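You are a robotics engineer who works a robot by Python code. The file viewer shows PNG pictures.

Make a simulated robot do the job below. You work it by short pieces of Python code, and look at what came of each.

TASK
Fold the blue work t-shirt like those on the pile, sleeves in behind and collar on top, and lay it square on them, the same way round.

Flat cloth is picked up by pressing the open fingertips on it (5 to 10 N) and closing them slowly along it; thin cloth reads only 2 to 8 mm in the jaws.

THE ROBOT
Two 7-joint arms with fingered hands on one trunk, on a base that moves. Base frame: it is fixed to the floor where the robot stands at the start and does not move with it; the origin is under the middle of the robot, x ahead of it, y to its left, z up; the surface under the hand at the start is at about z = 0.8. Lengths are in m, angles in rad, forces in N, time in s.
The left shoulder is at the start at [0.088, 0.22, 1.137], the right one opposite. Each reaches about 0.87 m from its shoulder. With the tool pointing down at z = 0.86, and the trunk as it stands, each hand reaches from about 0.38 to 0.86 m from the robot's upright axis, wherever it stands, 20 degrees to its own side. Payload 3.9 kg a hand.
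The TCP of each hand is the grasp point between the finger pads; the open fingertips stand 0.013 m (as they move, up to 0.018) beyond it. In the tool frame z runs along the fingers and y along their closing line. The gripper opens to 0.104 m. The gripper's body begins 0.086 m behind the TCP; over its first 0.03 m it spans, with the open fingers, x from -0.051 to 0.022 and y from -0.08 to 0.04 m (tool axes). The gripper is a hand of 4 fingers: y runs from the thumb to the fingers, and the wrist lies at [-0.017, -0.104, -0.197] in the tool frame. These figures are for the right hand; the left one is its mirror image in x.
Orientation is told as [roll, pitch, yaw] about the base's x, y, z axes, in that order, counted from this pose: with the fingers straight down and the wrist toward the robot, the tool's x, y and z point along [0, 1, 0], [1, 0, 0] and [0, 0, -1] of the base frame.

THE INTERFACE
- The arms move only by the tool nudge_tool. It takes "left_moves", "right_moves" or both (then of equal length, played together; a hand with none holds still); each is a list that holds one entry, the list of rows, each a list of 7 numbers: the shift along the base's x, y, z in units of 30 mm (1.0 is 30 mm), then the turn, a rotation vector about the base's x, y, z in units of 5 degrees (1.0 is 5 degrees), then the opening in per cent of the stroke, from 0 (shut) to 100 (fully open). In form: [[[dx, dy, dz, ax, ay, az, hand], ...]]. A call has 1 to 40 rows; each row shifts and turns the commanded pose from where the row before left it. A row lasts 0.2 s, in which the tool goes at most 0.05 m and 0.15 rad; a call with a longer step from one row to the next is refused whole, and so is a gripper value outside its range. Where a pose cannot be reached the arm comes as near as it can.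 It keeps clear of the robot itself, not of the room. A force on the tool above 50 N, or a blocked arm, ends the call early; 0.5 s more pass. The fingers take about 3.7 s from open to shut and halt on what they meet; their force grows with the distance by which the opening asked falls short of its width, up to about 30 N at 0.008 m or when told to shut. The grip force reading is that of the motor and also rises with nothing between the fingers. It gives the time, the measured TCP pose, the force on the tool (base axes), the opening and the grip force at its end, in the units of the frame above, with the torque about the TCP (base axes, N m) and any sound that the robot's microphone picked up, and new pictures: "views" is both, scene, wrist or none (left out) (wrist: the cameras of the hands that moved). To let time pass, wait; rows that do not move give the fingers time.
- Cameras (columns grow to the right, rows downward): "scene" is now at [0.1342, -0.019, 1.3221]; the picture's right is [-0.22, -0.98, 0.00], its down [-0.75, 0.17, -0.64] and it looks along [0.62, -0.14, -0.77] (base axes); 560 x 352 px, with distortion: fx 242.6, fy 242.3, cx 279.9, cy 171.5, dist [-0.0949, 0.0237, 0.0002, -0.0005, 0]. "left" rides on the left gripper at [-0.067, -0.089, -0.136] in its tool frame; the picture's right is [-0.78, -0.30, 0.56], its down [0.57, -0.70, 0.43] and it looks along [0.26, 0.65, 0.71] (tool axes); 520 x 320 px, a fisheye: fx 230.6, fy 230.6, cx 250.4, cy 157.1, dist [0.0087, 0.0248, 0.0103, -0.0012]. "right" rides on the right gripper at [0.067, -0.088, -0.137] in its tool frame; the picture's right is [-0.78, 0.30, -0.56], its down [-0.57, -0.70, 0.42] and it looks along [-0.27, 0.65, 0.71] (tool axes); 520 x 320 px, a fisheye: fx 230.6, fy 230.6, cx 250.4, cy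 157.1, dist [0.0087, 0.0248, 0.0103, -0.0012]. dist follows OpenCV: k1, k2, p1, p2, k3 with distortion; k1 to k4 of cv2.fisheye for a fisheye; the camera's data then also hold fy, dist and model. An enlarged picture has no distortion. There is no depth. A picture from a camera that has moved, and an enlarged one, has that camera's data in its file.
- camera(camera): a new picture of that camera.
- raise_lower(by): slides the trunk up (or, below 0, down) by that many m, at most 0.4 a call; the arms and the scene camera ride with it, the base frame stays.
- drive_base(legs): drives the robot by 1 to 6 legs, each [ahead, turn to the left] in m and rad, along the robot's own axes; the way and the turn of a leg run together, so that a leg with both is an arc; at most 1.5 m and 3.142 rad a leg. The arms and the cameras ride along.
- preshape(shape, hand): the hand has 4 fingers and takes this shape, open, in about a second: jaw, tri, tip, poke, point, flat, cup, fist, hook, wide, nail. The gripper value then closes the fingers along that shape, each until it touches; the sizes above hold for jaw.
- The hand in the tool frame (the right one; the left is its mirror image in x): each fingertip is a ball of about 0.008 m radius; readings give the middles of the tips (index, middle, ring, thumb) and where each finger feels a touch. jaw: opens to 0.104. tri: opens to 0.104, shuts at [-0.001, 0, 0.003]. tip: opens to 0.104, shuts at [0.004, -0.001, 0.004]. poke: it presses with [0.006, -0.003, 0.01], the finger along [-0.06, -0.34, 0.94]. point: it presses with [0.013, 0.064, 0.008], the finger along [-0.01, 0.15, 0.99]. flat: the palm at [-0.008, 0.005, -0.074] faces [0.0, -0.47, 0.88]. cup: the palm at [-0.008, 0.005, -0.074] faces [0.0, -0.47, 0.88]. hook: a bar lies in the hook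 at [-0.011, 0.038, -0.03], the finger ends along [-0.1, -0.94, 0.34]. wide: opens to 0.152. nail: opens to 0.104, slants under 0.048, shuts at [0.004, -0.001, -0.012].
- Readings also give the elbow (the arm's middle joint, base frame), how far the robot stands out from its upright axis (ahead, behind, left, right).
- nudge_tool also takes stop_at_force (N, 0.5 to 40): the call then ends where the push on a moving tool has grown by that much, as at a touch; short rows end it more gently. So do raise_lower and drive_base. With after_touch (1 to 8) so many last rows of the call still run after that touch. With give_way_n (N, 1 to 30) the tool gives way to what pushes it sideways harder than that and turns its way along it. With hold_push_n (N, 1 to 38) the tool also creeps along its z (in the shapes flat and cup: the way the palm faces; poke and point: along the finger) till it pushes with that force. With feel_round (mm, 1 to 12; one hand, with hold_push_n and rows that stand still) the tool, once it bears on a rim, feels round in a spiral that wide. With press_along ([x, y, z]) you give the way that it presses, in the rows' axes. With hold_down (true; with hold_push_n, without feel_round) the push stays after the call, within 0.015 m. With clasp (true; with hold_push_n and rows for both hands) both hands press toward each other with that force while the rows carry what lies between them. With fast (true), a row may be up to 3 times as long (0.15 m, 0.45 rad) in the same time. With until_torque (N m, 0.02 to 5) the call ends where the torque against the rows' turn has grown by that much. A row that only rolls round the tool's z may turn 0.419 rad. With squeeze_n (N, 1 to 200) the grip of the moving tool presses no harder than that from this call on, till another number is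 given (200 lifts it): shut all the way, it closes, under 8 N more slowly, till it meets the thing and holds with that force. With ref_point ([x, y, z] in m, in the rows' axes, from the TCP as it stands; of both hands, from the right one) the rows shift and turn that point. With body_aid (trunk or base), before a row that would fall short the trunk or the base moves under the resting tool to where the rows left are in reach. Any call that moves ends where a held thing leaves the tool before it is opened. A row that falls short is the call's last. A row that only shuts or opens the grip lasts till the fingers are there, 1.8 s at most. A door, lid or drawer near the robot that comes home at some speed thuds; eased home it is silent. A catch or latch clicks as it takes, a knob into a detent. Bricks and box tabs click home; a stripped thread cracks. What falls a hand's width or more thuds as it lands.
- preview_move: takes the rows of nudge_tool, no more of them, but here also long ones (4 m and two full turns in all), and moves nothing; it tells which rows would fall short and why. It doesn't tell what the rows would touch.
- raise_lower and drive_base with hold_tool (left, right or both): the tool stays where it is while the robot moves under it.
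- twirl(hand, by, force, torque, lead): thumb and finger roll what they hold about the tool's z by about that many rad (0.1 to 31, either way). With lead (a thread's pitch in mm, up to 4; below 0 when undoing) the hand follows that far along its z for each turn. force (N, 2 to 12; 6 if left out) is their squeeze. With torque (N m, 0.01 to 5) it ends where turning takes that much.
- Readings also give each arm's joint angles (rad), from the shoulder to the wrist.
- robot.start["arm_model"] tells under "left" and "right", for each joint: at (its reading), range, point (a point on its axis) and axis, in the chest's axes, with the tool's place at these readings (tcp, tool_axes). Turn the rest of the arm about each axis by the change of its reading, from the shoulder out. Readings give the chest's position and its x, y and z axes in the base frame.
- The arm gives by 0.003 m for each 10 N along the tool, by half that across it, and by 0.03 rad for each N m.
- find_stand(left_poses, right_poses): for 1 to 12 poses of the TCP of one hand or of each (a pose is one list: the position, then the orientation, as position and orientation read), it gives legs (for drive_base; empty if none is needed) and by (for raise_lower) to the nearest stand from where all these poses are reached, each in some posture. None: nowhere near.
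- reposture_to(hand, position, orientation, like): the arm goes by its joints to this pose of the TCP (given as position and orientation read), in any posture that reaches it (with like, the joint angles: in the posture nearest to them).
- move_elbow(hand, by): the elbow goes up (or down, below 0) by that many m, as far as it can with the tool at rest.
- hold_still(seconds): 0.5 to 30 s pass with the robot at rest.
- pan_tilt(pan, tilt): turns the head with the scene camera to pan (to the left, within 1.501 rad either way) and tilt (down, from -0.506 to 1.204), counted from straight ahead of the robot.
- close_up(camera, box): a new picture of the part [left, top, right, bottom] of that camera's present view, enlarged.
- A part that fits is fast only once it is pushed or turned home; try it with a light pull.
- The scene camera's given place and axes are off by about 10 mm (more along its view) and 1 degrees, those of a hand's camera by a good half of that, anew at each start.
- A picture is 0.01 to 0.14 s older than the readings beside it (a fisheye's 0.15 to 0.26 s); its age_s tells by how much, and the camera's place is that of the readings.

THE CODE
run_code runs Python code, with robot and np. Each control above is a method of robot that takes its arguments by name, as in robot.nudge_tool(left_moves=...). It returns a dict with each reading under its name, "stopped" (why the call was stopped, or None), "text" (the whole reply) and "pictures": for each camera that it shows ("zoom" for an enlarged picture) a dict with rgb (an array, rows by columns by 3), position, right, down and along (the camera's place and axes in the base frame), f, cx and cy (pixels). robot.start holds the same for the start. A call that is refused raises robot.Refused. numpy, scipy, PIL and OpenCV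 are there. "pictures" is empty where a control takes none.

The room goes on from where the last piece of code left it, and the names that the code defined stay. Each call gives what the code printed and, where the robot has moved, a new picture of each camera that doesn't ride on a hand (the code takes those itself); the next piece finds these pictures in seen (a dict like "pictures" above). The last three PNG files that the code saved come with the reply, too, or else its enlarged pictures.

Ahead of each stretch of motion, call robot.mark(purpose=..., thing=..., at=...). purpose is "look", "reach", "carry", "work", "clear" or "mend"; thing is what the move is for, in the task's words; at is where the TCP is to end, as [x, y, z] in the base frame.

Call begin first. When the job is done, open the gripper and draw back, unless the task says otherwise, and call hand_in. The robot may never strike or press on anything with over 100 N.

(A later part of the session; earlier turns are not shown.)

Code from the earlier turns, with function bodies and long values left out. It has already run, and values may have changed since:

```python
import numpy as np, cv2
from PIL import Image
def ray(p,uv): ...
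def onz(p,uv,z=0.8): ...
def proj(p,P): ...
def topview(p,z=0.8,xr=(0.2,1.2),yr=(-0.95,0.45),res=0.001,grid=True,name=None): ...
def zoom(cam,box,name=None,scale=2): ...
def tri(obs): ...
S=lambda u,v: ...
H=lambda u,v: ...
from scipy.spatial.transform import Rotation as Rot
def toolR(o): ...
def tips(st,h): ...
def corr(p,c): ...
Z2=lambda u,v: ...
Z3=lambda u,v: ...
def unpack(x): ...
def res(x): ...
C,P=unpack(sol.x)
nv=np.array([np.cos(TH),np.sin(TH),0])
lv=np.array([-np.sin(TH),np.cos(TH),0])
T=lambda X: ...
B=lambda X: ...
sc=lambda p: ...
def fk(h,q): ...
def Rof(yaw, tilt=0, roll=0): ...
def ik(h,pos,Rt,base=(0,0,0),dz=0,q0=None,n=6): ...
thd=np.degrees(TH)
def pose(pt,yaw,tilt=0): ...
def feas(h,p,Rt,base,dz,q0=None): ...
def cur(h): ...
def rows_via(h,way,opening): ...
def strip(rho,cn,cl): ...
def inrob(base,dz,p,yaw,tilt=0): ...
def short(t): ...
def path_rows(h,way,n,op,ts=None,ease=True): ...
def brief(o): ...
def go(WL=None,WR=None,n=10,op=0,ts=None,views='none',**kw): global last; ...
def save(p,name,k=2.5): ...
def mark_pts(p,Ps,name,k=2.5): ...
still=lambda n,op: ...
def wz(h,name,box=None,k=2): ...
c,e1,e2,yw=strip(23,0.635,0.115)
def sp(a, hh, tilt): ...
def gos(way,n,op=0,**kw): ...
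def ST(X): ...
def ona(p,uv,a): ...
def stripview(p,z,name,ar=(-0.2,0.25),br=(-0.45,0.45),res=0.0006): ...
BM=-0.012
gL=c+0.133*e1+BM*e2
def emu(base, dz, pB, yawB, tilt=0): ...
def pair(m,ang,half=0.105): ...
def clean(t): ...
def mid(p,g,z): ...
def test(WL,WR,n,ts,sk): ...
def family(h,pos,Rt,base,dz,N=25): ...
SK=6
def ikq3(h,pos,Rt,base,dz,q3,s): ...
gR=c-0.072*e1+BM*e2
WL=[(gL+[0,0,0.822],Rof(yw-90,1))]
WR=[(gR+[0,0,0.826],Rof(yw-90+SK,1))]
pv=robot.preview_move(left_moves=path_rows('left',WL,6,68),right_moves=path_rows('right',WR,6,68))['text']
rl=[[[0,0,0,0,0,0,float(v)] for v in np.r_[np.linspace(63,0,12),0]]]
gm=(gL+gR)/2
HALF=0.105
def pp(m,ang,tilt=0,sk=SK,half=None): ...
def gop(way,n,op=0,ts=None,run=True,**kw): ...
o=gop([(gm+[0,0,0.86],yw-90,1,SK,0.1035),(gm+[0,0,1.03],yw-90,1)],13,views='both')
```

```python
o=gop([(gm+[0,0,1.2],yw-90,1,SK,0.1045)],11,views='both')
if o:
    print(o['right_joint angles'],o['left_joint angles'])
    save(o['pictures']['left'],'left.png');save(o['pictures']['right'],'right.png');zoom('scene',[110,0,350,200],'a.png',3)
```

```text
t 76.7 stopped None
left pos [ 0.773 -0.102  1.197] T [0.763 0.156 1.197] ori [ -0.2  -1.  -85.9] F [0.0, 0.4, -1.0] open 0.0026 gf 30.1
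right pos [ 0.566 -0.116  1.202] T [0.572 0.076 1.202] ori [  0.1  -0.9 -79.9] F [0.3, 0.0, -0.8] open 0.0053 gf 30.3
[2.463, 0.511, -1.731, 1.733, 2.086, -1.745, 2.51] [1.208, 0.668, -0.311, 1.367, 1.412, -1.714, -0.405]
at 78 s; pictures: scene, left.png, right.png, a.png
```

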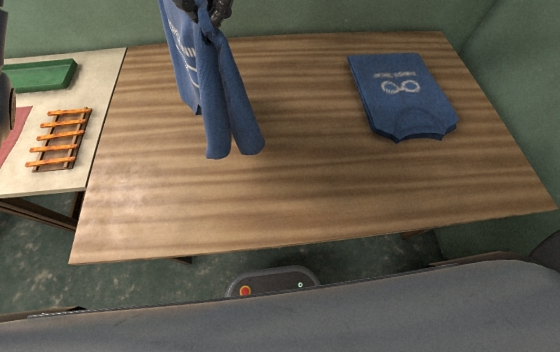

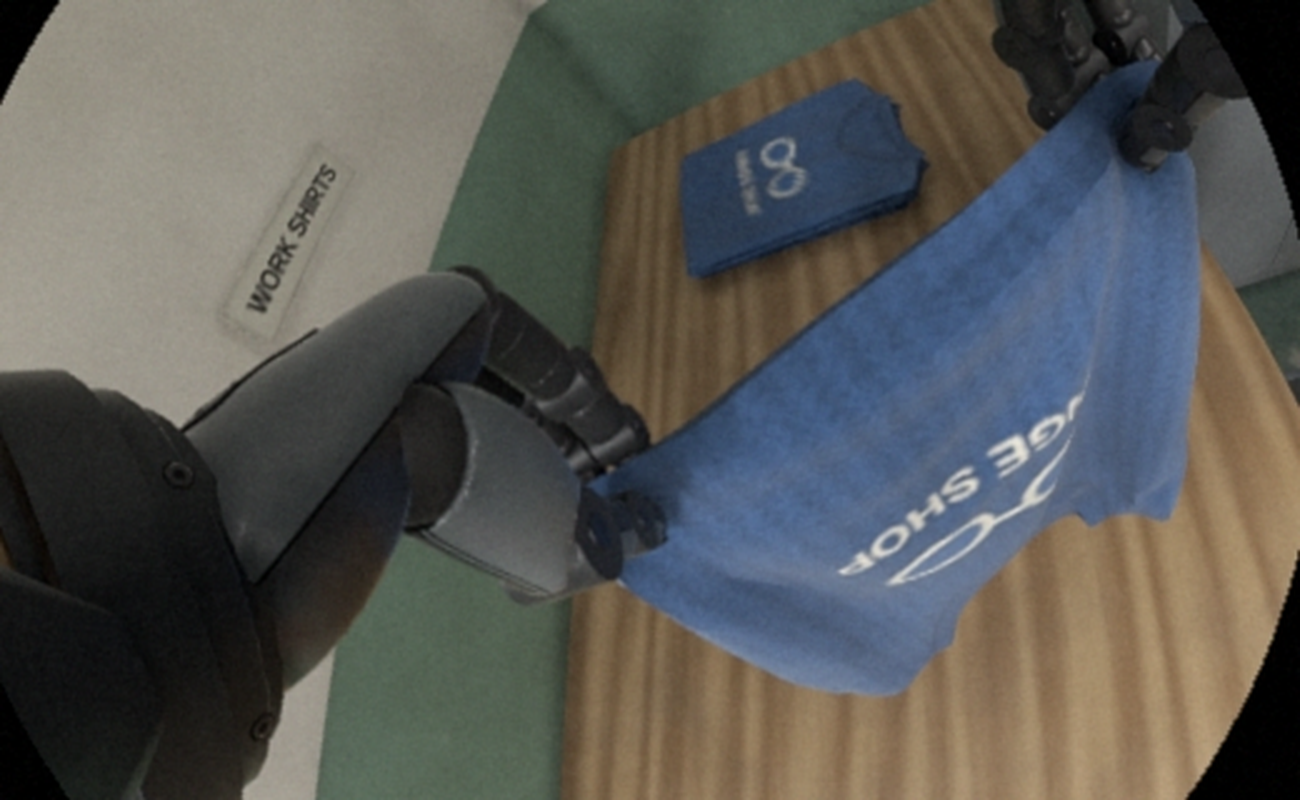

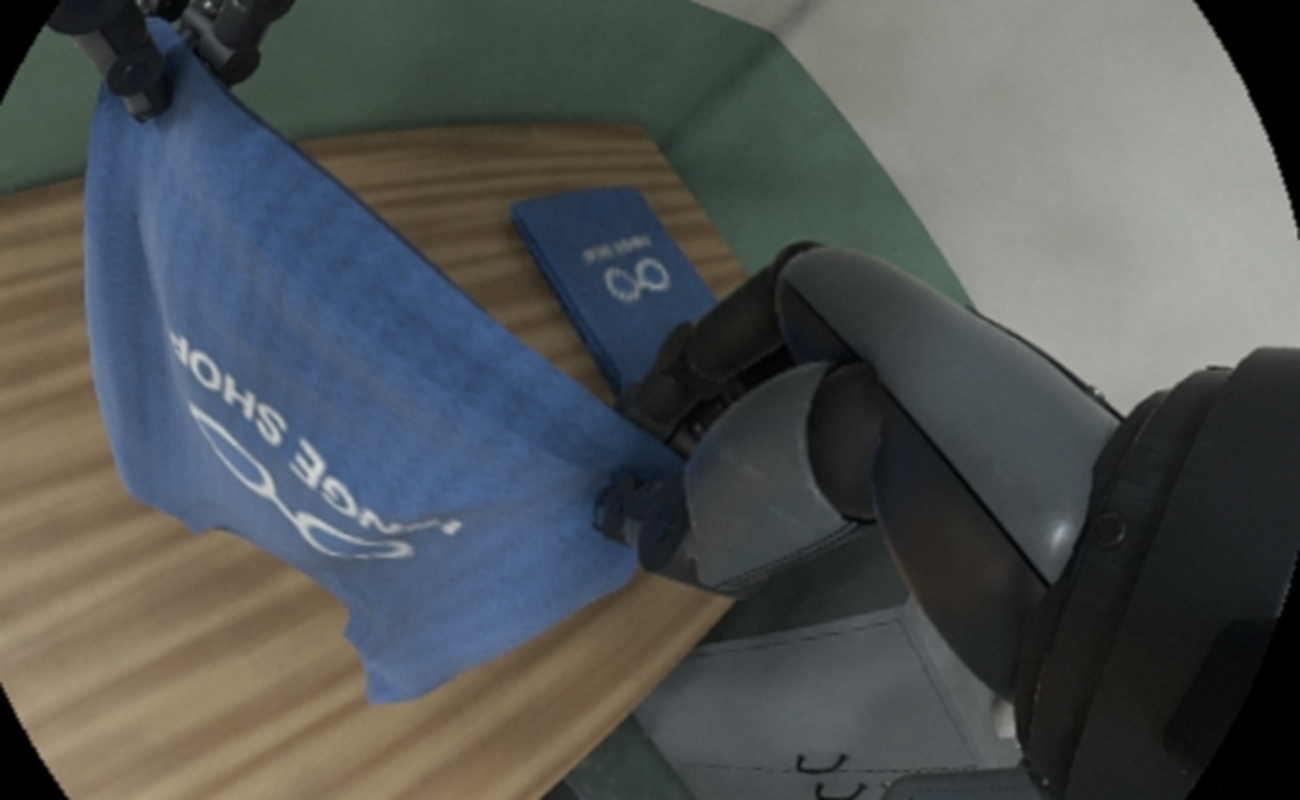

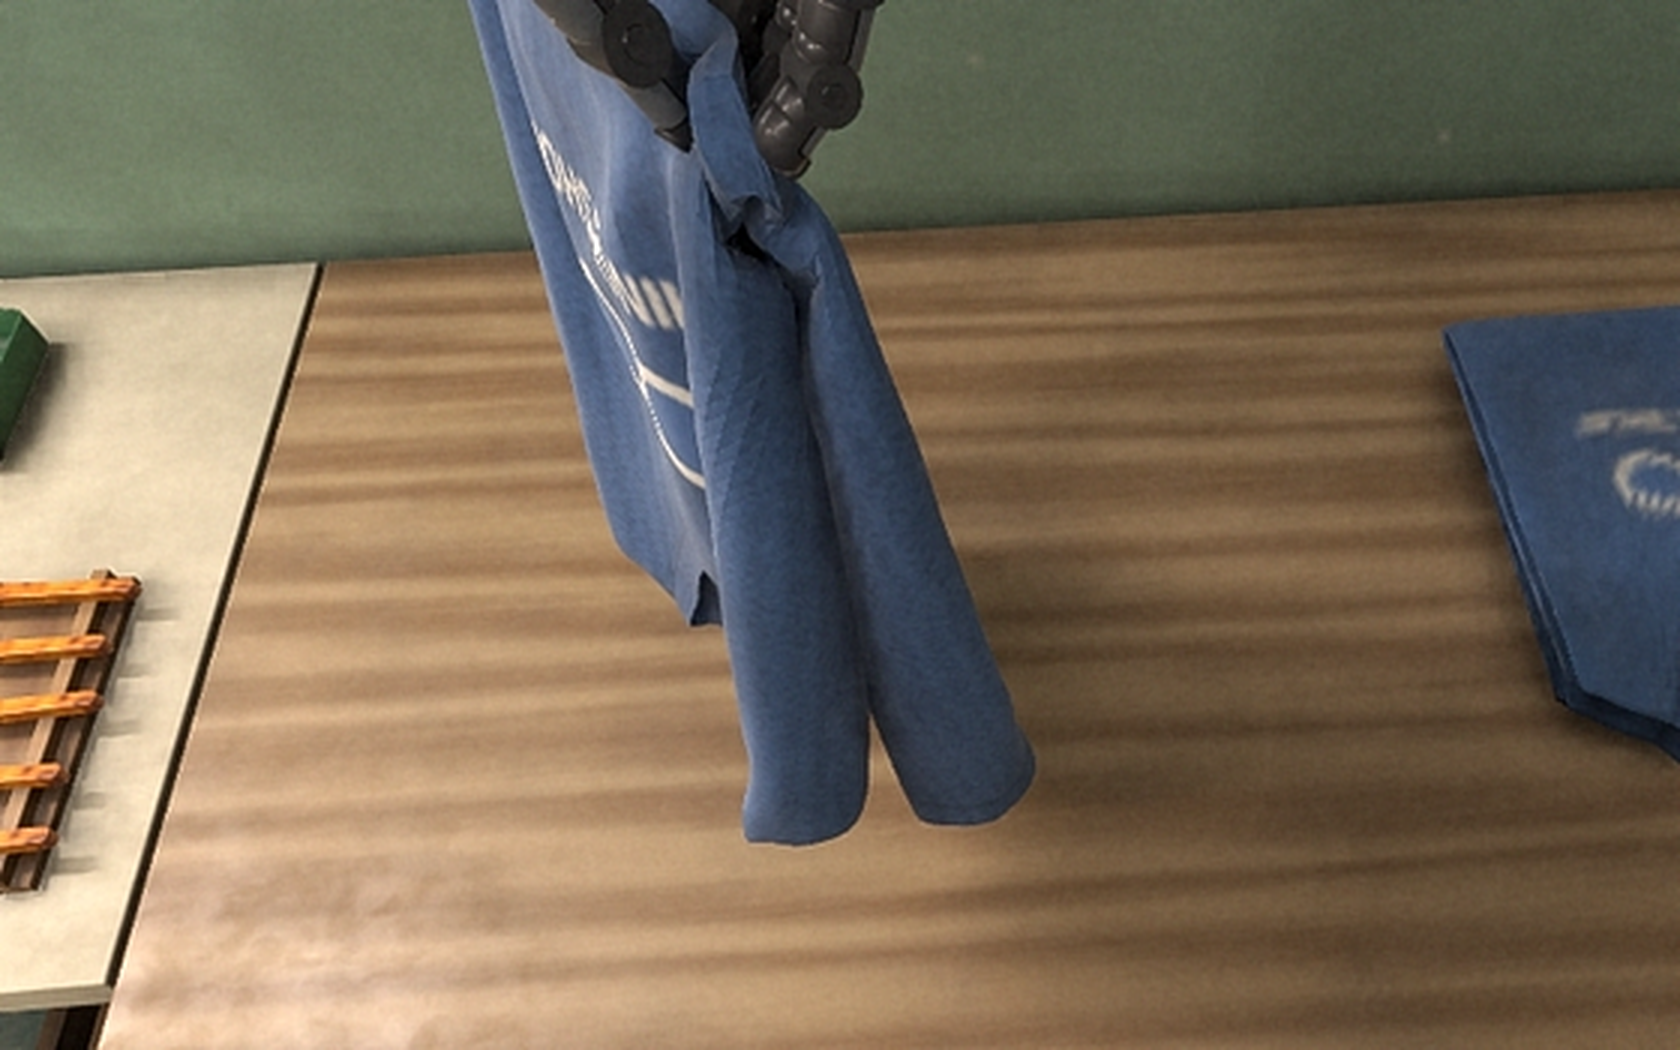

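```python
zr_=zoom('right',[235,215,425,320],'a.png',2)
pr_=corr(o['pictures']['right'],C['r']);pl_=corr(o['pictures']['left'],C['l'])
for z in(0,0.3,0.6):
    print(z,T(onz(pr_,[H(690,650),H(905,600),H(635,715),H(700,795),H(1005,710),H(820,765)],z)))
print(T(onz(pl_,[H(1240,290),H(1295,268)],0)))
def tview(p,z,nr,lr,res):
    As=np.arange(nr[1],nr[0],-res);Bs=np.arange(lr[1],lr[0],-res);A_,B_=np.meshgrid(As,Bs,indexing='ij')
    X=A_.reshape(-1,1)*nv+B_.reshape(-1,1)*lv+[0,0,z]
    uv=proj(p,X).reshape(A_.shape+(2,)).astype(np.float32)
    im=cv2.remap(np.ascontiguousarray(p['rgb']),uv[...,0],uv[...,1],cv2.INTER_CUBIC);ov=im.copy();k=20 if res<0.001 else 5
    for x in np.arange(np.ceil(nr[0]*k)/k,nr[1],1/k):
        v=int(round((nr[1]-x)/res));cv2.line(ov,(0,v),(im.shape[1],v),(255,255,0),1)
        for I in(im,ov):cv2.putText(I,'%.2f'%x,(2,v-2),0,0.5,(255,255,0),1)
    for y in np.arange(np.ceil(lr[0]*k)/k,lr[1],1/k):
        u=int(round((lr[1]-y)/res));cv2.line(ov,(u,0),(u,im.shape[0]),(255,255,0),1)
        for I in(im,ov):cv2.putText(I,'%.2f'%y,(u+2,14),0,0.5,(255,255,0),1)
    return cv2.addWeighted(im,0.75,ov,0.25,0)
Image.fromarray(np.hstack([tview(pr_,0,(-1.2,0.8),(-1.6,0.2),0.0025),tview(sc(o['pictures']['scene']),0,(-1.2,0.8),(-1.6,0.2),0.0025)])).save('c.png')
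```

```text
0 [[-0.029 -0.769  0.   ]
 [-0.694 -1.901  0.   ]
 [-0.048 -0.498  0.   ]
 [-0.382 -0.513  0.   ]
 [-1.849 -2.302  0.   ]
 [-0.719 -0.949  0.   ]]
0.3 [[ 0.108 -0.555  0.3  ]
 [-0.407 -1.433  0.3  ]
 [ 0.093 -0.345  0.3  ]
 [-0.166 -0.356  0.3  ]
 [-1.304 -1.745  0.3  ]
 [-0.427 -0.695  0.3  ]]
0.6 [[ 0.246 -0.341  0.6  ]
 [-0.121 -0.966  0.6  ]
 [ 0.235 -0.191  0.6  ]
 [ 0.051 -0.2    0.6  ]
 [-0.759 -1.188  0.6  ]
 [-0.135 -0.44   0.6  ]]
[[-0.169 -0.516  0.   ]
 [-0.34  -0.529  0.   ]]
at 78 s; pictures: a.png, c.png
```

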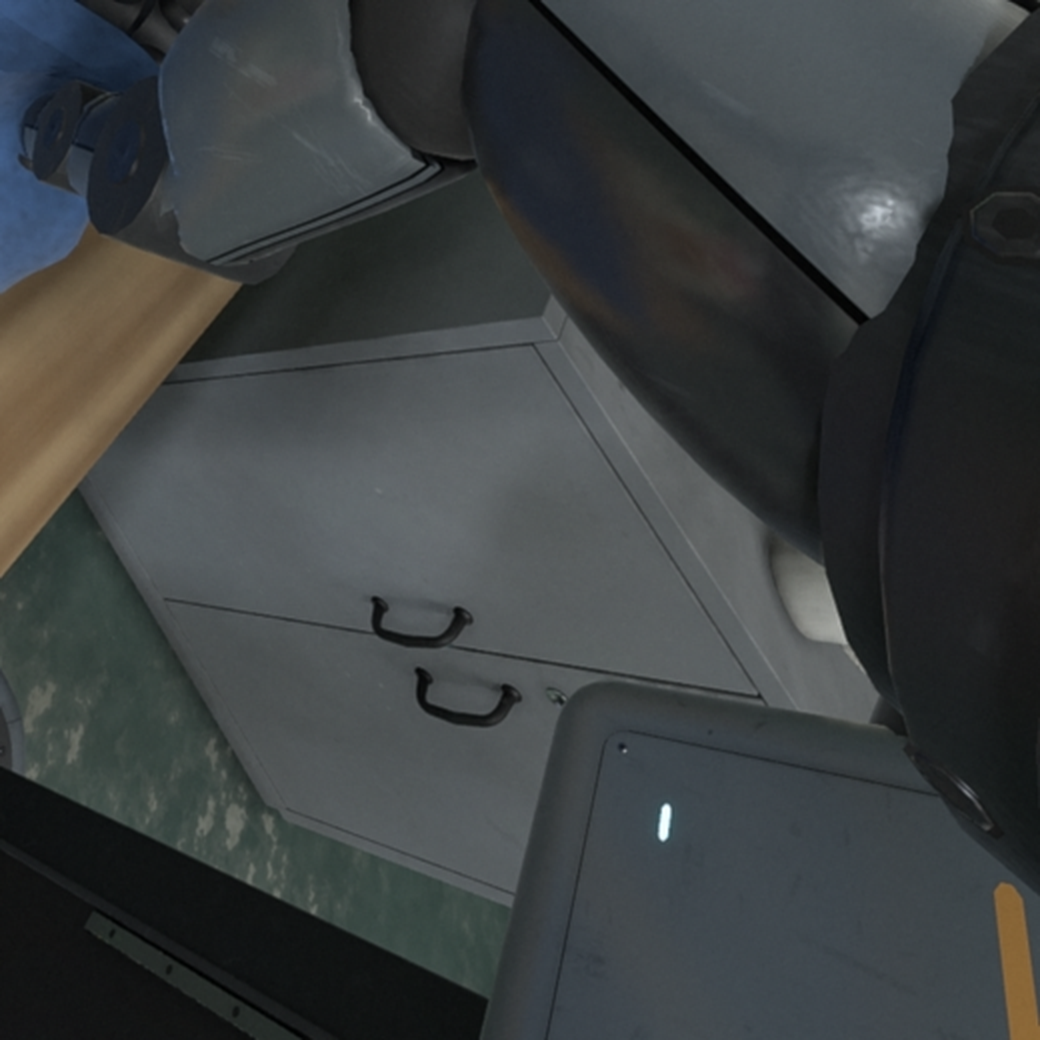

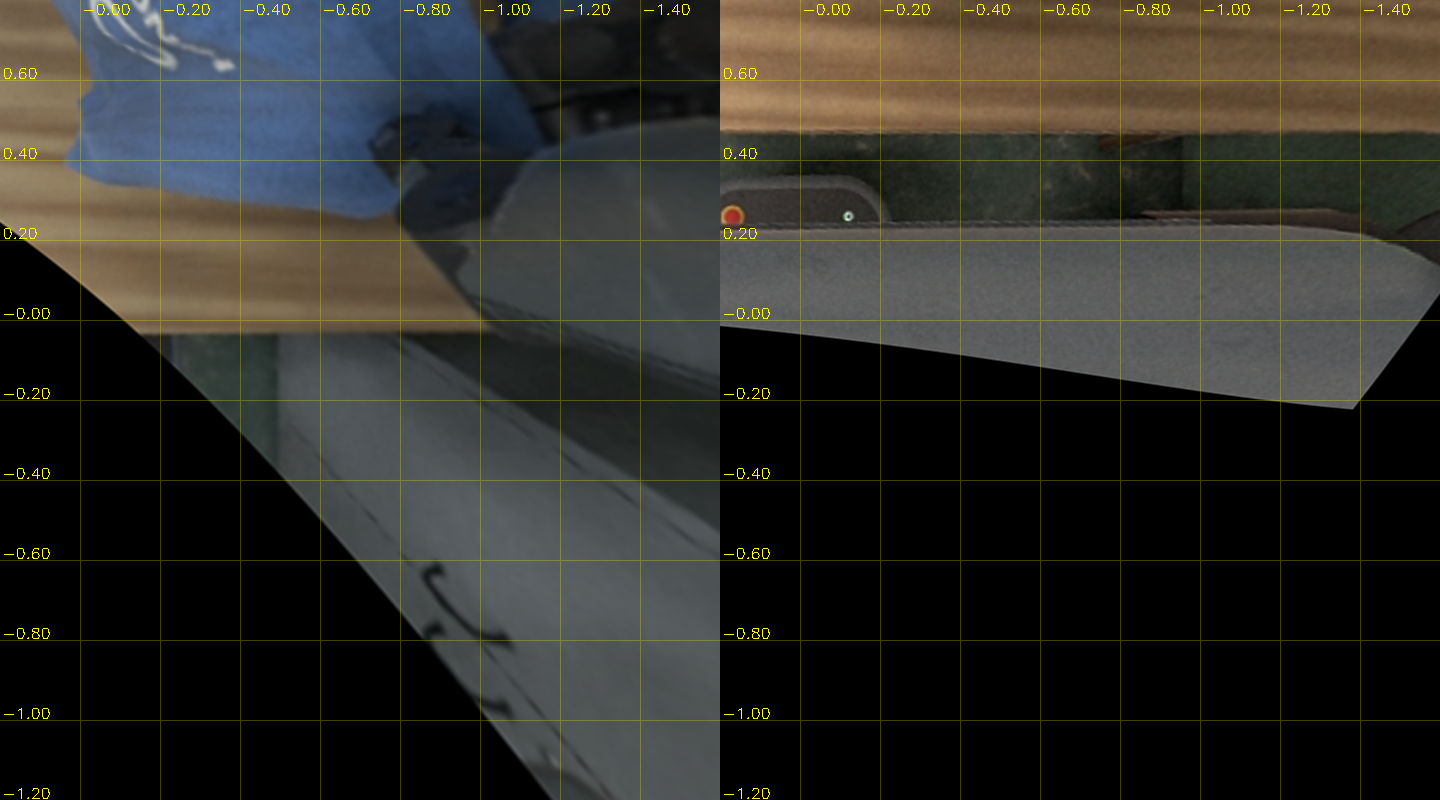

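```python
pz=corr(zr_,C['r'])
def onp(p,uv,axis,val):
    d=ray(p,uv);t=(val-p['position']@axis)/(d@axis);return T(p['position']+d*t[:,None])
print('floor line',T(onz(pz,[Z2(80,492),Z2(170,640),Z2(275,810)],0)))
print('cab face',onp(pz,[Z2(165,378),Z2(542,318),Z2(556,338),Z2(780,690),Z2(800,640),Z2(770,545),Z2(380,600),Z2(465,612)],lv,-0.5))
print('chest',onp(pz,[Z2(590,700),Z2(510,1030),Z2(880,735)],nv,0.11+0.125))
for nn in(0.05,0.11,0.16): print('column',nn,onp(pz,[Z2(0,768),Z2(488,998),Z2(90,915),Z2(340,1035)],nv,nn))
print('base',T(onz(pz,[Z2(0,672),Z2(22,720),Z2(28,775)],0.0)),T(onz(pz,[Z2(0,672),Z2(22,720),Z2(28,775)],0.15)))
a_=zoom('right',[330,230,450,320],'a.png',2);b_=zoom('right',[170,250,300,320],'b.png',2);c_=zoom('left',[440,20,520,200],'c.png',2)
```

```text
floor line [[-0.046 -0.495  0.   ]
 [-0.311 -0.499  0.   ]
 [-0.61  -0.506  0.   ]]
cab face [[ 0.132 -0.5    0.358]
 [ 0.154 -0.5    0.895]
 [ 0.134 -0.5    0.896]
 [-0.206 -0.5    0.892]
 [-0.152 -0.5    0.934]
 [-0.063 -0.5    0.959]
 [-0.175 -0.5    0.498]
 [-0.174 -0.5    0.612]]
chest [[ 0.235 -0.098  1.074]
 [ 0.235  0.017  1.074]
 [ 0.235 -0.107  1.172]]
column 0.05 [[ 0.05  -0.071  0.43 ]
 [ 0.05  -0.08   0.919]
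 [ 0.05  -0.019  0.629]
 [ 0.05  -0.035  0.846]]
column 0.11 [[ 0.11  -0.042  0.532]
 [ 0.11  -0.05   0.966]
 [ 0.11   0.004  0.709]
 [ 0.11  -0.01   0.901]]
column 0.16 [[ 0.16  -0.018  0.617]
 [ 0.16  -0.025  1.005]
 [ 0.16   0.024  0.775]
 [ 0.16   0.011  0.947]]
base [[-0.122 -0.254  0.   ]
 [-0.189 -0.247  0.   ]
 [-0.241 -0.219  0.   ]] [[-0.043 -0.204  0.15 ]
 [-0.102 -0.199  0.15 ]
 [-0.149 -0.174  0.15 ]]
at 78 s; pictures: a.png, b.png, c.png
```

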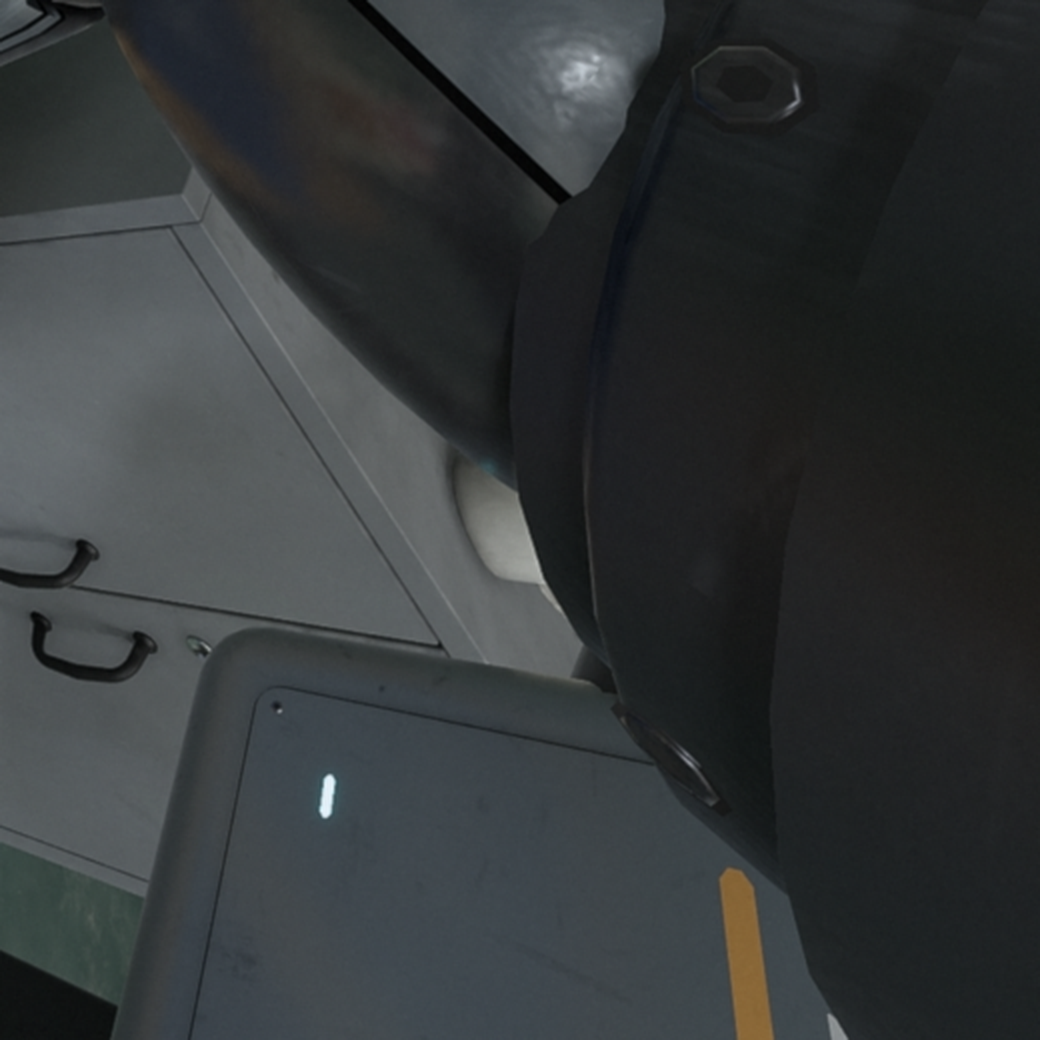

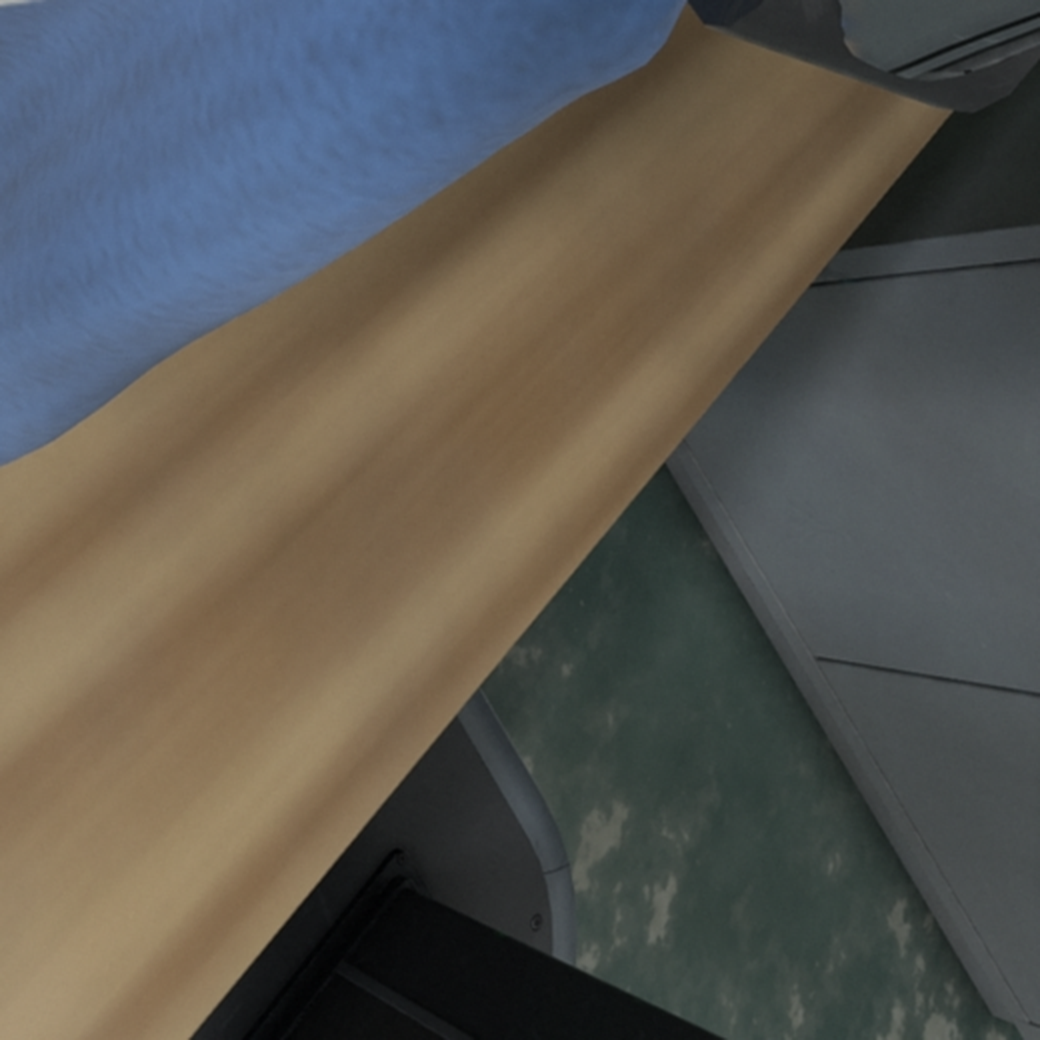

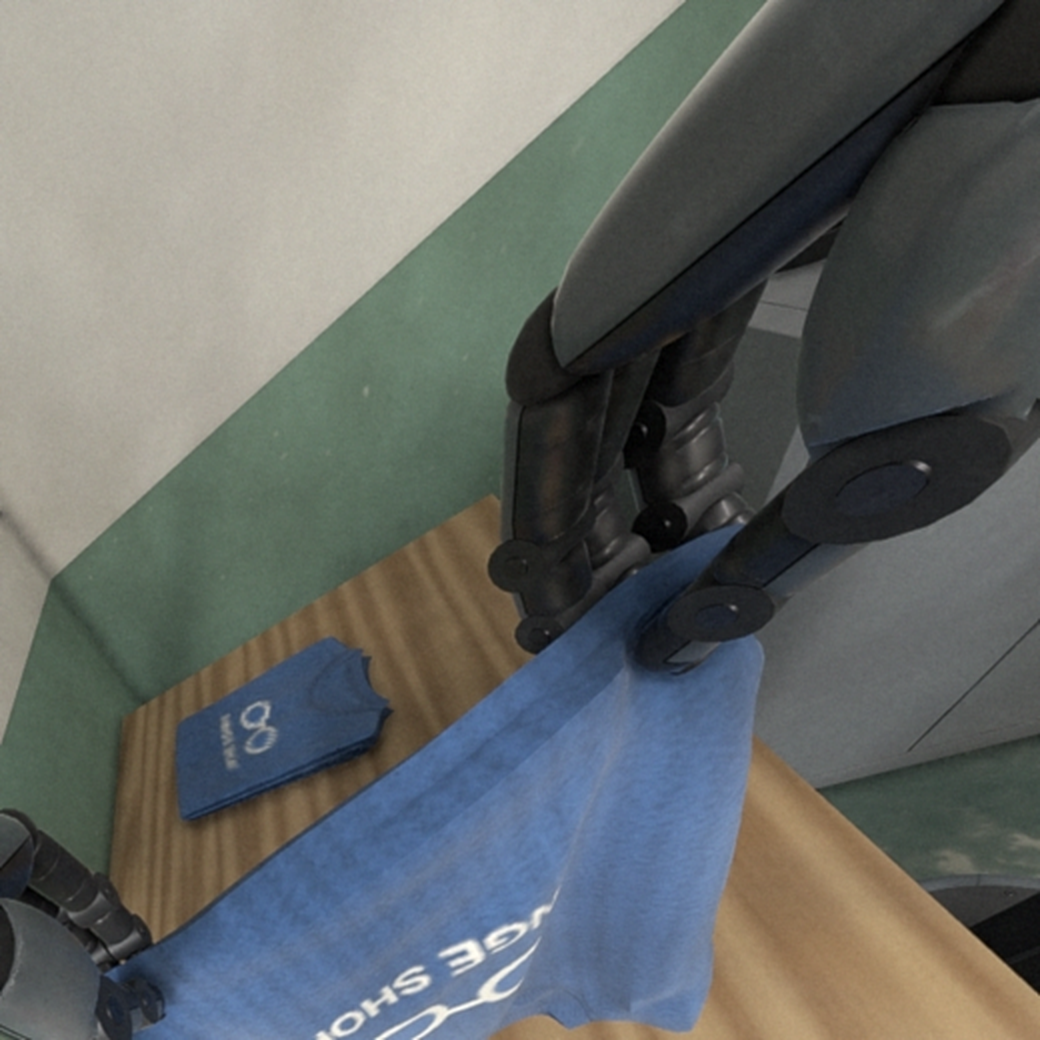

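```python
pb=corr(b_,C['r'])
for z in(0.15,0.2,0.25,0.3):
    print(z,'column foot',T(onz(pb,[Z2(405,885),Z2(340,965),Z2(270,1035)],z))[:,:2]-[0.11,0.019],'base rim',T(onz(pb,[Z2(482,692),Z2(545,805),Z2(572,880),Z2(575,960)],z))[:,:2]-[0.11,0.019])
# pile, from several views
ps=sc(o['pictures']['scene']);zq=zoom('scene',[335,40,475,150],'a.png',3)
Image.fromarray(np.hstack([tview(sc(zq),0.84,(0.5,1.0),(-0.68,-0.24),0.0006),tview(pl_,0.84,(0.5,1.0),(-0.68,-0.24),0.0006)])).save('c.png')
```

```text
0.15 column foot [[-0.125 -0.122]
 [-0.124 -0.066]
 [-0.117 -0.015]] base rim [[-0.081 -0.226]
 [-0.17  -0.225]
 [-0.219 -0.215]
 [-0.255 -0.191]]
0.2 column foot [[-0.1   -0.11 ]
 [-0.099 -0.057]
 [-0.092 -0.008]] base rim [[-0.058 -0.209]
 [-0.143 -0.208]
 [-0.19  -0.199]
 [-0.224 -0.176]]
0.25 column foot [[-0.075 -0.097]
 [-0.074 -0.047]
 [-0.067 -0.   ]] base rim [[-0.035 -0.193]
 [-0.116 -0.192]
 [-0.161 -0.183]
 [-0.193 -0.161]]
0.3 column foot [[-0.05  -0.085]
 [-0.049 -0.037]
 [-0.042  0.008]] base rim [[-0.011 -0.176]
 [-0.089 -0.175]
 [-0.132 -0.167]
 [-0.163 -0.146]]
at 78 s; pictures: a.png, c.png
```

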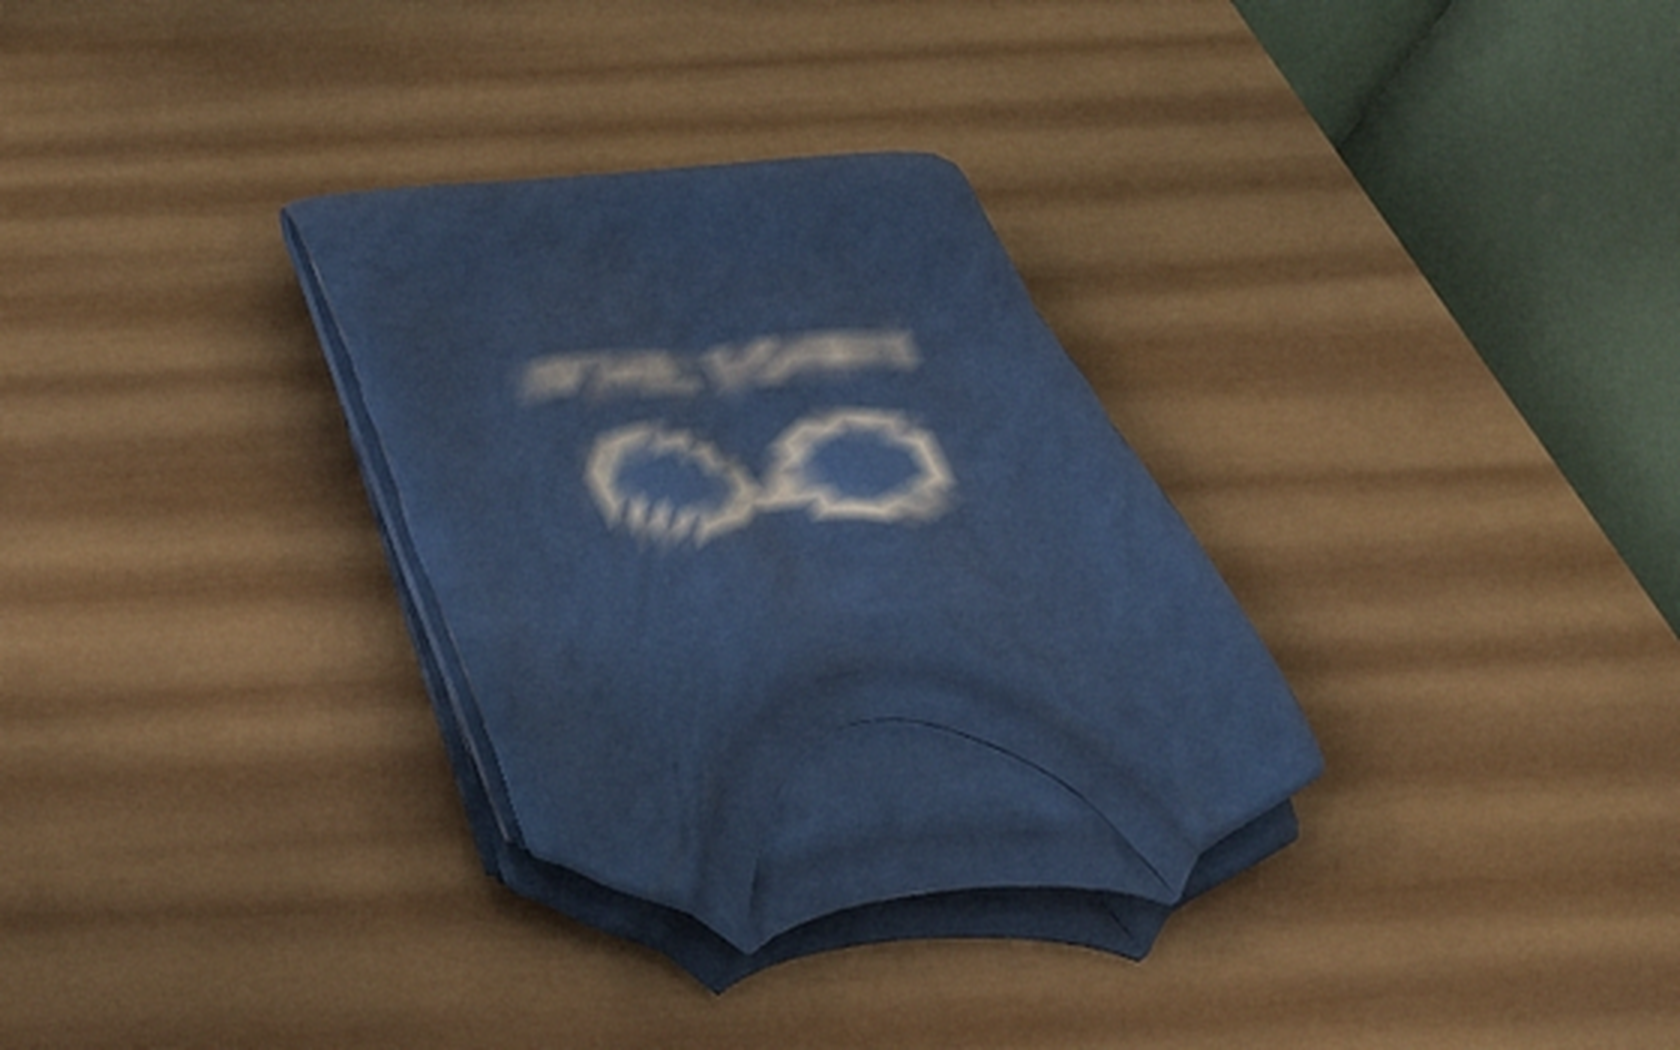

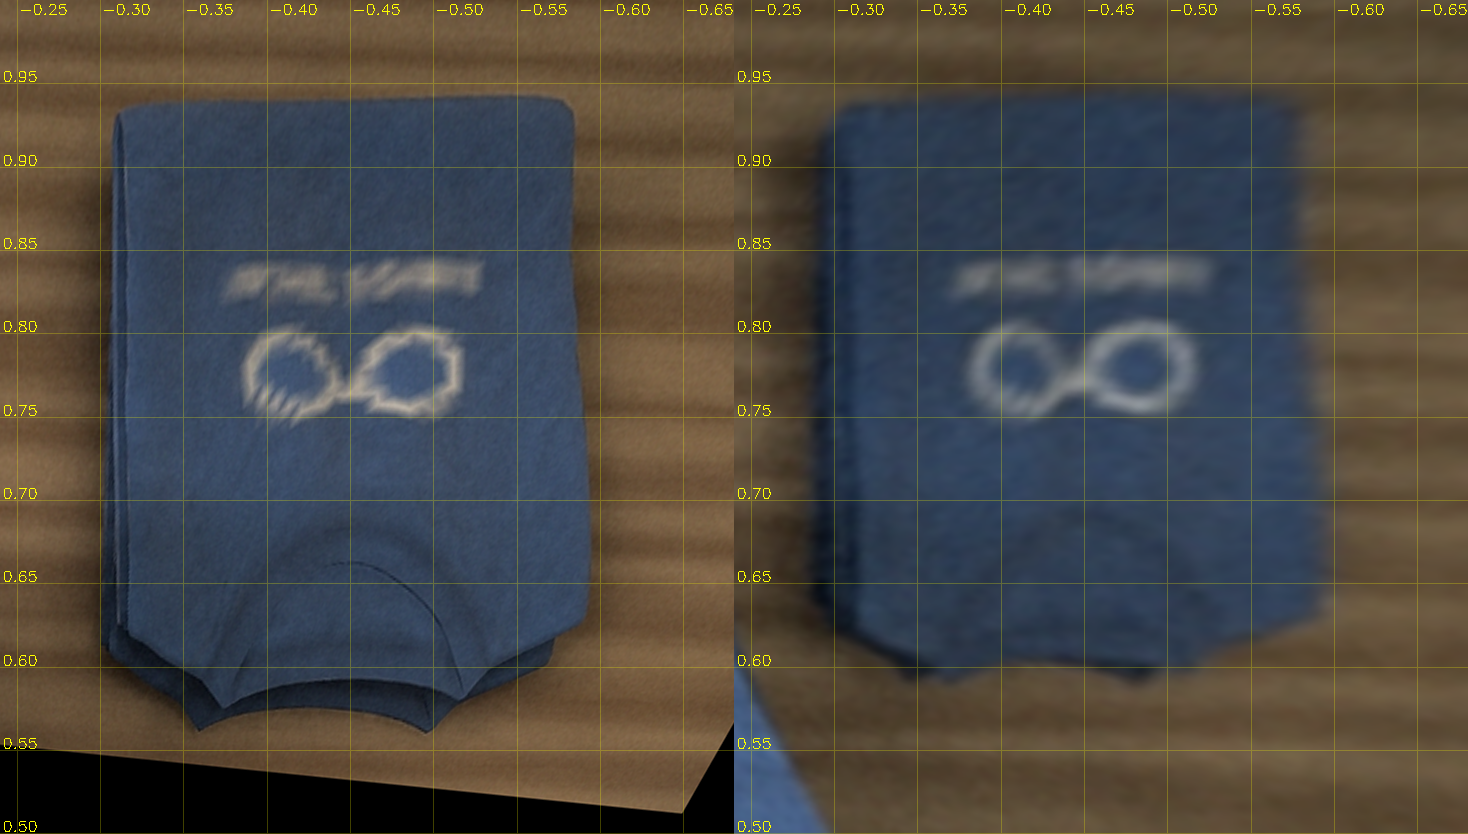

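```python
b0=np.array([0.11,0.019,0])
def emu2(base,ddz,pT,yawT,tilt,sk=SK):
    Rb=Rot.from_euler('z',base[2],degrees=True).as_matrix()
    rel=Rb.T@(np.array(pT)-[base[0],base[1],ddz])
    return (B(rel+b0),yawT-base[2]+thd,tilt,sk,0.1045)
carry=[(gm+[0,0,1.22]+B([-0.01,-0.02,0]),yw-70,1,SK,0.1045),(B([0.64,0.07,1.24]),thd-25,1,SK,0.1045),(B([0.63,0.04,1.25]),thd,1,SK,0.1045)]
for base in((0.22,-0.17,-10),(0.24,-0.17,-15),(0.22,-0.2,-5),(0.26,-0.15,-15),(0.2,-0.19,-12)):
  for ddz,tl_ in((0,0),(0,-10),(-0.06,-10),(-0.06,-18)):
    way=carry+[emu2(base,ddz,[0.56,-0.45,1.22],0.5,0),emu2(base,ddz,[0.55,-0.45,1.15],0.5,0),emu2(base,ddz,[0.72,-0.45,1.04],0.5,tl_/2),emu2(base,ddz,[0.908,-0.45,0.87],0.5,tl_)]
    W=[pp(*w) for w in way]
    print(base,ddz,tl_,clean(robot.preview_move(left_moves=rows_via('left',[w[0] for w in W],0),right_moves=rows_via('right',[w[1] for w in W],0))['text'])[:300])
```

```text
(0.22, -0.17, -10) 0 0 right hand would fall short: row 5 (row 5: joint 4 at its end (1 is at the shoulder); short by 0.056 m and 0.0 rad)
(0.22, -0.17, -10) 0 -10 right hand would fall short: row 5 (row 5: joint 4 at its end (1 is at the shoulder); short by 0.056 m and 0.0 rad)
(0.22, -0.17, -10) -0.06 -10 every row is in reach
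(0.22, -0.17, -10) -0.06 -18 every row is in reach
(0.24, -0.17, -15) 0 0 right hand would fall short: row 5, 6 (row 5: joint 4 at its end (1 is at the shoulder); short by 0.057 m and 0.0 rad)
(0.24, -0.17, -15) 0 -10 right hand would fall short: row 5, 6 (row 5: joint 4 at its end (1 is at the shoulder); short by 0.057 m and 0.0 rad)
(0.24, -0.17, -15) -0.06 -10 every row is in reach
(0.24, -0.17, -15) -0.06 -18 every row is in reach
(0.22, -0.2, -5) 0 0 right hand would fall short: row 5, 6 (row 5: joint 2, 4 at its end (1 is at the shoulder); short by 0.072 m and 0.0 rad)
(0.22, -0.2, -5) 0 -10 right hand would fall short: row 5, 6 (row 5: joint 2, 4 at its end (1 is at the shoulder); short by 0.072 m and 0.0 rad)
(0.22, -0.2, -5) -0.06 -10 right hand would fall short: row 5 (row 5: joint 2, 4 at its end (1 is at the shoulder); short by 0.02 m and 0.0 rad)
(0.22, -0.2, -5) -0.06 -18 right hand would fall short: row 5 (row 5: joint 2, 4 at its end (1 is at the shoulder); short by 0.02 m and 0.0 rad)
(0.26, -0.15, -15) 0 0 right hand would fall short: row 5, 7 (row 5: joint 2, 4 at its end (1 is at the shoulder); short by 0.024 m and 0.0 rad)
(0.26, -0.15, -15) 0 -10 right hand would fall short: row 5 (row 5: joint 2, 4 at its end (1 is at the shoulder); short by 0.024 m and 0.0 rad)
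(0.26, -0.15, -15) -0.06 -10 every row is in reach
(0.26, -0.15, -15) -0.06 -18 every row is in reach
(0.2, -0.19, -12) 0 0 right hand would fall short: row 5 (row 5: joint 1, 4 at its end (1 is at the shoulder); short by 0.035 m and 0.0 rad)
(0.2, -0.19, -12) 0 -10 right hand would fall short: row 5 (row 5: joint 1, 4 at its end (1 is at the shoulder); short by 0.035 m and 0.0 rad)
(0.2, -0.19, -12) -0.06 -10 every row is in reach
(0.2, -0.19, -12) -0.06 -18 right hand would fall short: row 7 (row 7: the arm is stretched; short by 0.01 m and 0.0 rad)
at 78 s; pictures: scene
```

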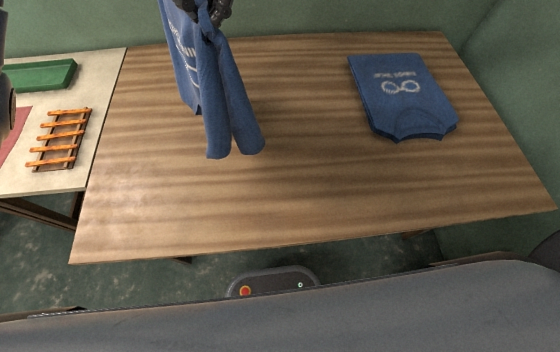

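```python
carry=[(gm+[0,0,1.22]+B([-0.01,-0.02,0]),yw-70,0,SK,0.1045),(B([0.64,0.07,1.24]),thd-25,-6,SK,0.1045),(B([0.63,0.04,1.25]),thd,-12,SK,0.1045)]
for base in((0.22,-0.17,-10),(0.23,-0.14,-15),(0.22,-0.13,-10),(0.24,-0.12,-12),(0.22,-0.16,-15),(0.25,-0.1,-18)):
  for ddz,tl_ in((0,-12),(-0.06,-12),(-0.06,-18)):
    way=carry+[emu2(base,ddz,[0.56,-0.45,1.22],0.5,-14),emu2(base,ddz,[0.53,-0.45,1.15],0.5,-14),emu2(base,ddz,[0.72,-0.45,1.04],0.5,-14),emu2(base,ddz,[0.925,-0.45,0.87],0.5,tl_)]
    W=[pp(*w) for w in way]
    print(base,ddz,tl_,clean(robot.preview_move(left_moves=rows_via('left',[w[0] for w in W],0),right_moves=rows_via('right',[w[1] for w in W],0))['text'])[:300])
gop(carry,20,run=False)
```

```text
(0.22, -0.17, -10) 0 -12 left hand would fall short: row 7 (row 7: the arm is stretched; short by 0.005 m and 0.0 rad; the last pose is in reach with the trunk moved by -0.05 m)
(0.22, -0.17, -10) -0.06 -12 every row is in reach
(0.22, -0.17, -10) -0.06 -18 left hand would fall short: row 7 (row 7: the arm is stretched; short by 0.012 m and 0.0 rad) | right hand would fall short: row 7 (row 7: the arm is stretched; short by 0.006 m and 0.0 rad; the last pose is in reach with the trunk moved by -0.05 m)
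(0.23, -0.14, -15) 0 -12 right hand would fall short: row 7 (row 7: the arm is stretched; short by 0.015 m and 0.0 rad; the last pose is in reach with the trunk moved by -0.1 m)
(0.23, -0.14, -15) -0.06 -12 every row is in reach
(0.23, -0.14, -15) -0.06 -18 right hand would fall short: row 7 (row 7: the arm is stretched; short by 0.025 m and 0.0 rad)
(0.22, -0.13, -10) 0 -12 left hand would fall short: row 7 (row 7: the arm is stretched; short by 0.035 m and 0.0 rad) | right hand would fall short: row 7 (row 7: the arm is stretched; short by 0.009 m and 0.0 rad; the last pose is in reach with the trunk moved by -0.05 m)
(0.22, -0.13, -10) -0.06 -12 left hand would fall short: row 7 (row 7: the arm is stretched; short by 0.023 m and 0.0 rad)
(0.22, -0.13, -10) -0.06 -18 left hand would fall short: row 7 (row 7: the arm is stretched; short by 0.044 m and 0.017 rad) | right hand would fall short: row 7 (row 7: the arm is stretched; short by 0.02 m and 0.0 rad)
(0.24, -0.12, -12) 0 -12 left hand would fall short: row 7 (row 7: the arm is stretched; short by 0.012 m and 0.0 rad)
(0.24, -0.12, -12) -0.06 -12 every row is in reach
(0.24, -0.12, -12) -0.06 -18 left hand would fall short: row 7 (row 7: the arm is stretched; short by 0.02 m and 0.0 rad) | right hand would fall short: row 7 (row 7: the arm is stretched; short by 0.01 m and 0.0 rad)
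(0.22, -0.16, -15) 0 -12 right hand would fall short: row 7 (row 7: the arm is stretched; short by 0.019 m and 0.0 rad; the last pose is in reach with the trunk moved by -0.1 m)
(0.22, -0.16, -15) -0.06 -12 right hand would fall short: row 7 (row 7: the arm is stretched; short by 0.006 m and 0.0 rad; the last pose is in reach with the trunk moved by -0.05 m)
(0.22, -0.16, -15) -0.06 -18 right hand would fall short: row 7 (row 7: the arm is stretched; short by 0.029 m and 0.0 rad)
(0.25, -0.1, -18) 0 -12 right hand would fall short: row 7 (row 7: the arm is stretched; short by 0.023 m and 0.0 rad)
(0.25, -0.1, -18) -0.06 -12 right hand would fall short: row 7 (row 7: the arm is stretched; short by 0.01 m and 0.0 rad)
(0.25, -0.1, -18) -0.06 -18 right hand would fall short: row 7 (row 7: the arm is stretched; short by 0.032 m and 0.017 rad)
every row is in reach
at 78 s; pictures: scene
```

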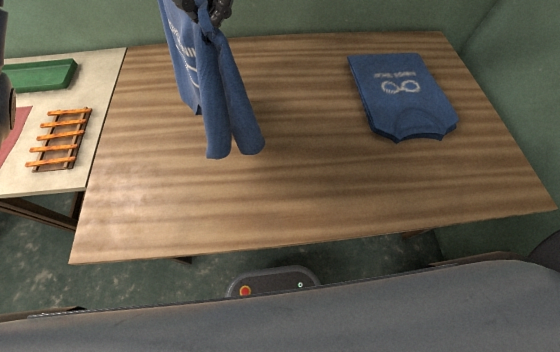

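```python
for base in((0.26,-0.16,-11),(0.27,-0.15,-12),(0.25,-0.17,-11),(0.28,-0.13,-13)):
  for ddz,tl_ in((0,-12),(0,-18),(-0.05,-18)):
    way=carry+[emu2(base,ddz,[0.56,-0.45,1.22],0.5,-16),emu2(base,ddz,[0.535,-0.45,1.15],0.5,-16),emu2(base,ddz,[0.72,-0.45,1.04],0.5,-16),emu2(base,ddz,[0.925,-0.45,0.87],0.5,tl_)]
    W=[pp(*w) for w in way]
    print(base,ddz,tl_,clean(robot.preview_move(left_moves=rows_via('left',[w[0] for w in W],0),right_moves=rows_via('right',[w[1] for w in W],0))['text'])[:300])
robot.mark(purpose='carry',thing='blue work t-shirt, folded, to the pile',at=[float(v) for v in B([0.91,-0.345,0.87])])
carry=[(gm+[0,0,1.215]+B([-0.008,-0.012,0]),yw-72,0,SK,0.1045),(B([0.652,0.08,1.228]),yw-52,-3,SK,0.1045),(B([0.642,0.06,1.238]),yw-36,-7,SK,0.1045),(B([0.63,0.04,1.245]),thd,-12,SK,0.1045)]
o=gop(carry,20,ts=[0,0.27,0.56,0.8,1],views='both')
if o:
    print(o['right_elbow'],o['left_elbow'],o['stands out'])
    save(o['pictures']['left'],'left.png');save(o['pictures']['right'],'right.png');zoom('scene',[130,0,400,200],'a.png',3)
```

```text
(0.26, -0.16, -11) 0 -12 right hand would fall short: row 5 (row 5: joint 4 at its end (1 is at the shoulder); short by 0.022 m and 0.0 rad)
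(0.26, -0.16, -11) 0 -18 right hand would fall short: row 5 (row 5: joint 4 at its end (1 is at the shoulder); short by 0.022 m and 0.0 rad)
(0.26, -0.16, -11) -0.05 -18 every row is in reach
(0.27, -0.15, -12) 0 -12 every row is in reach
(0.27, -0.15, -12) 0 -18 every row is in reach
(0.27, -0.15, -12) -0.05 -18 every row is in reach
(0.25, -0.17, -11) 0 -12 right hand would fall short: row 5 (row 5: joint 4 at its end (1 is at the shoulder); short by 0.022 m and 0.0 rad)
(0.25, -0.17, -11) 0 -18 right hand would fall short: row 5 (row 5: joint 4 at its end (1 is at the shoulder); short by 0.022 m and 0.0 rad)
(0.25, -0.17, -11) -0.05 -18 every row is in reach
(0.28, -0.13, -13) 0 -12 every row is in reach
(0.28, -0.13, -13) 0 -18 every row is in reach
(0.28, -0.13, -13) -0.05 -18 every row is in reach
t 82.3 stopped None
left pos [ 0.642 -0.07   1.242] T [0.63  0.144 1.242] ori [  0.3  12.  -19.4] F [0.2, -0.4, -0.9] open 0.0013 gf 29.8
right pos [ 0.574 -0.268  1.248] T [ 0.63  -0.065  1.248] ori [  0.3  11.9 -13.2] F [0.3, 0.7, -0.3] open 0.0046 gf 29.4
[0.2111, -0.4559, 1.4282] [0.523, 0.2738, 1.299] [0.58, 0.24, 0.48, 0.45]
at 83 s; pictures: scene, left.png, right.png, a.png
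```

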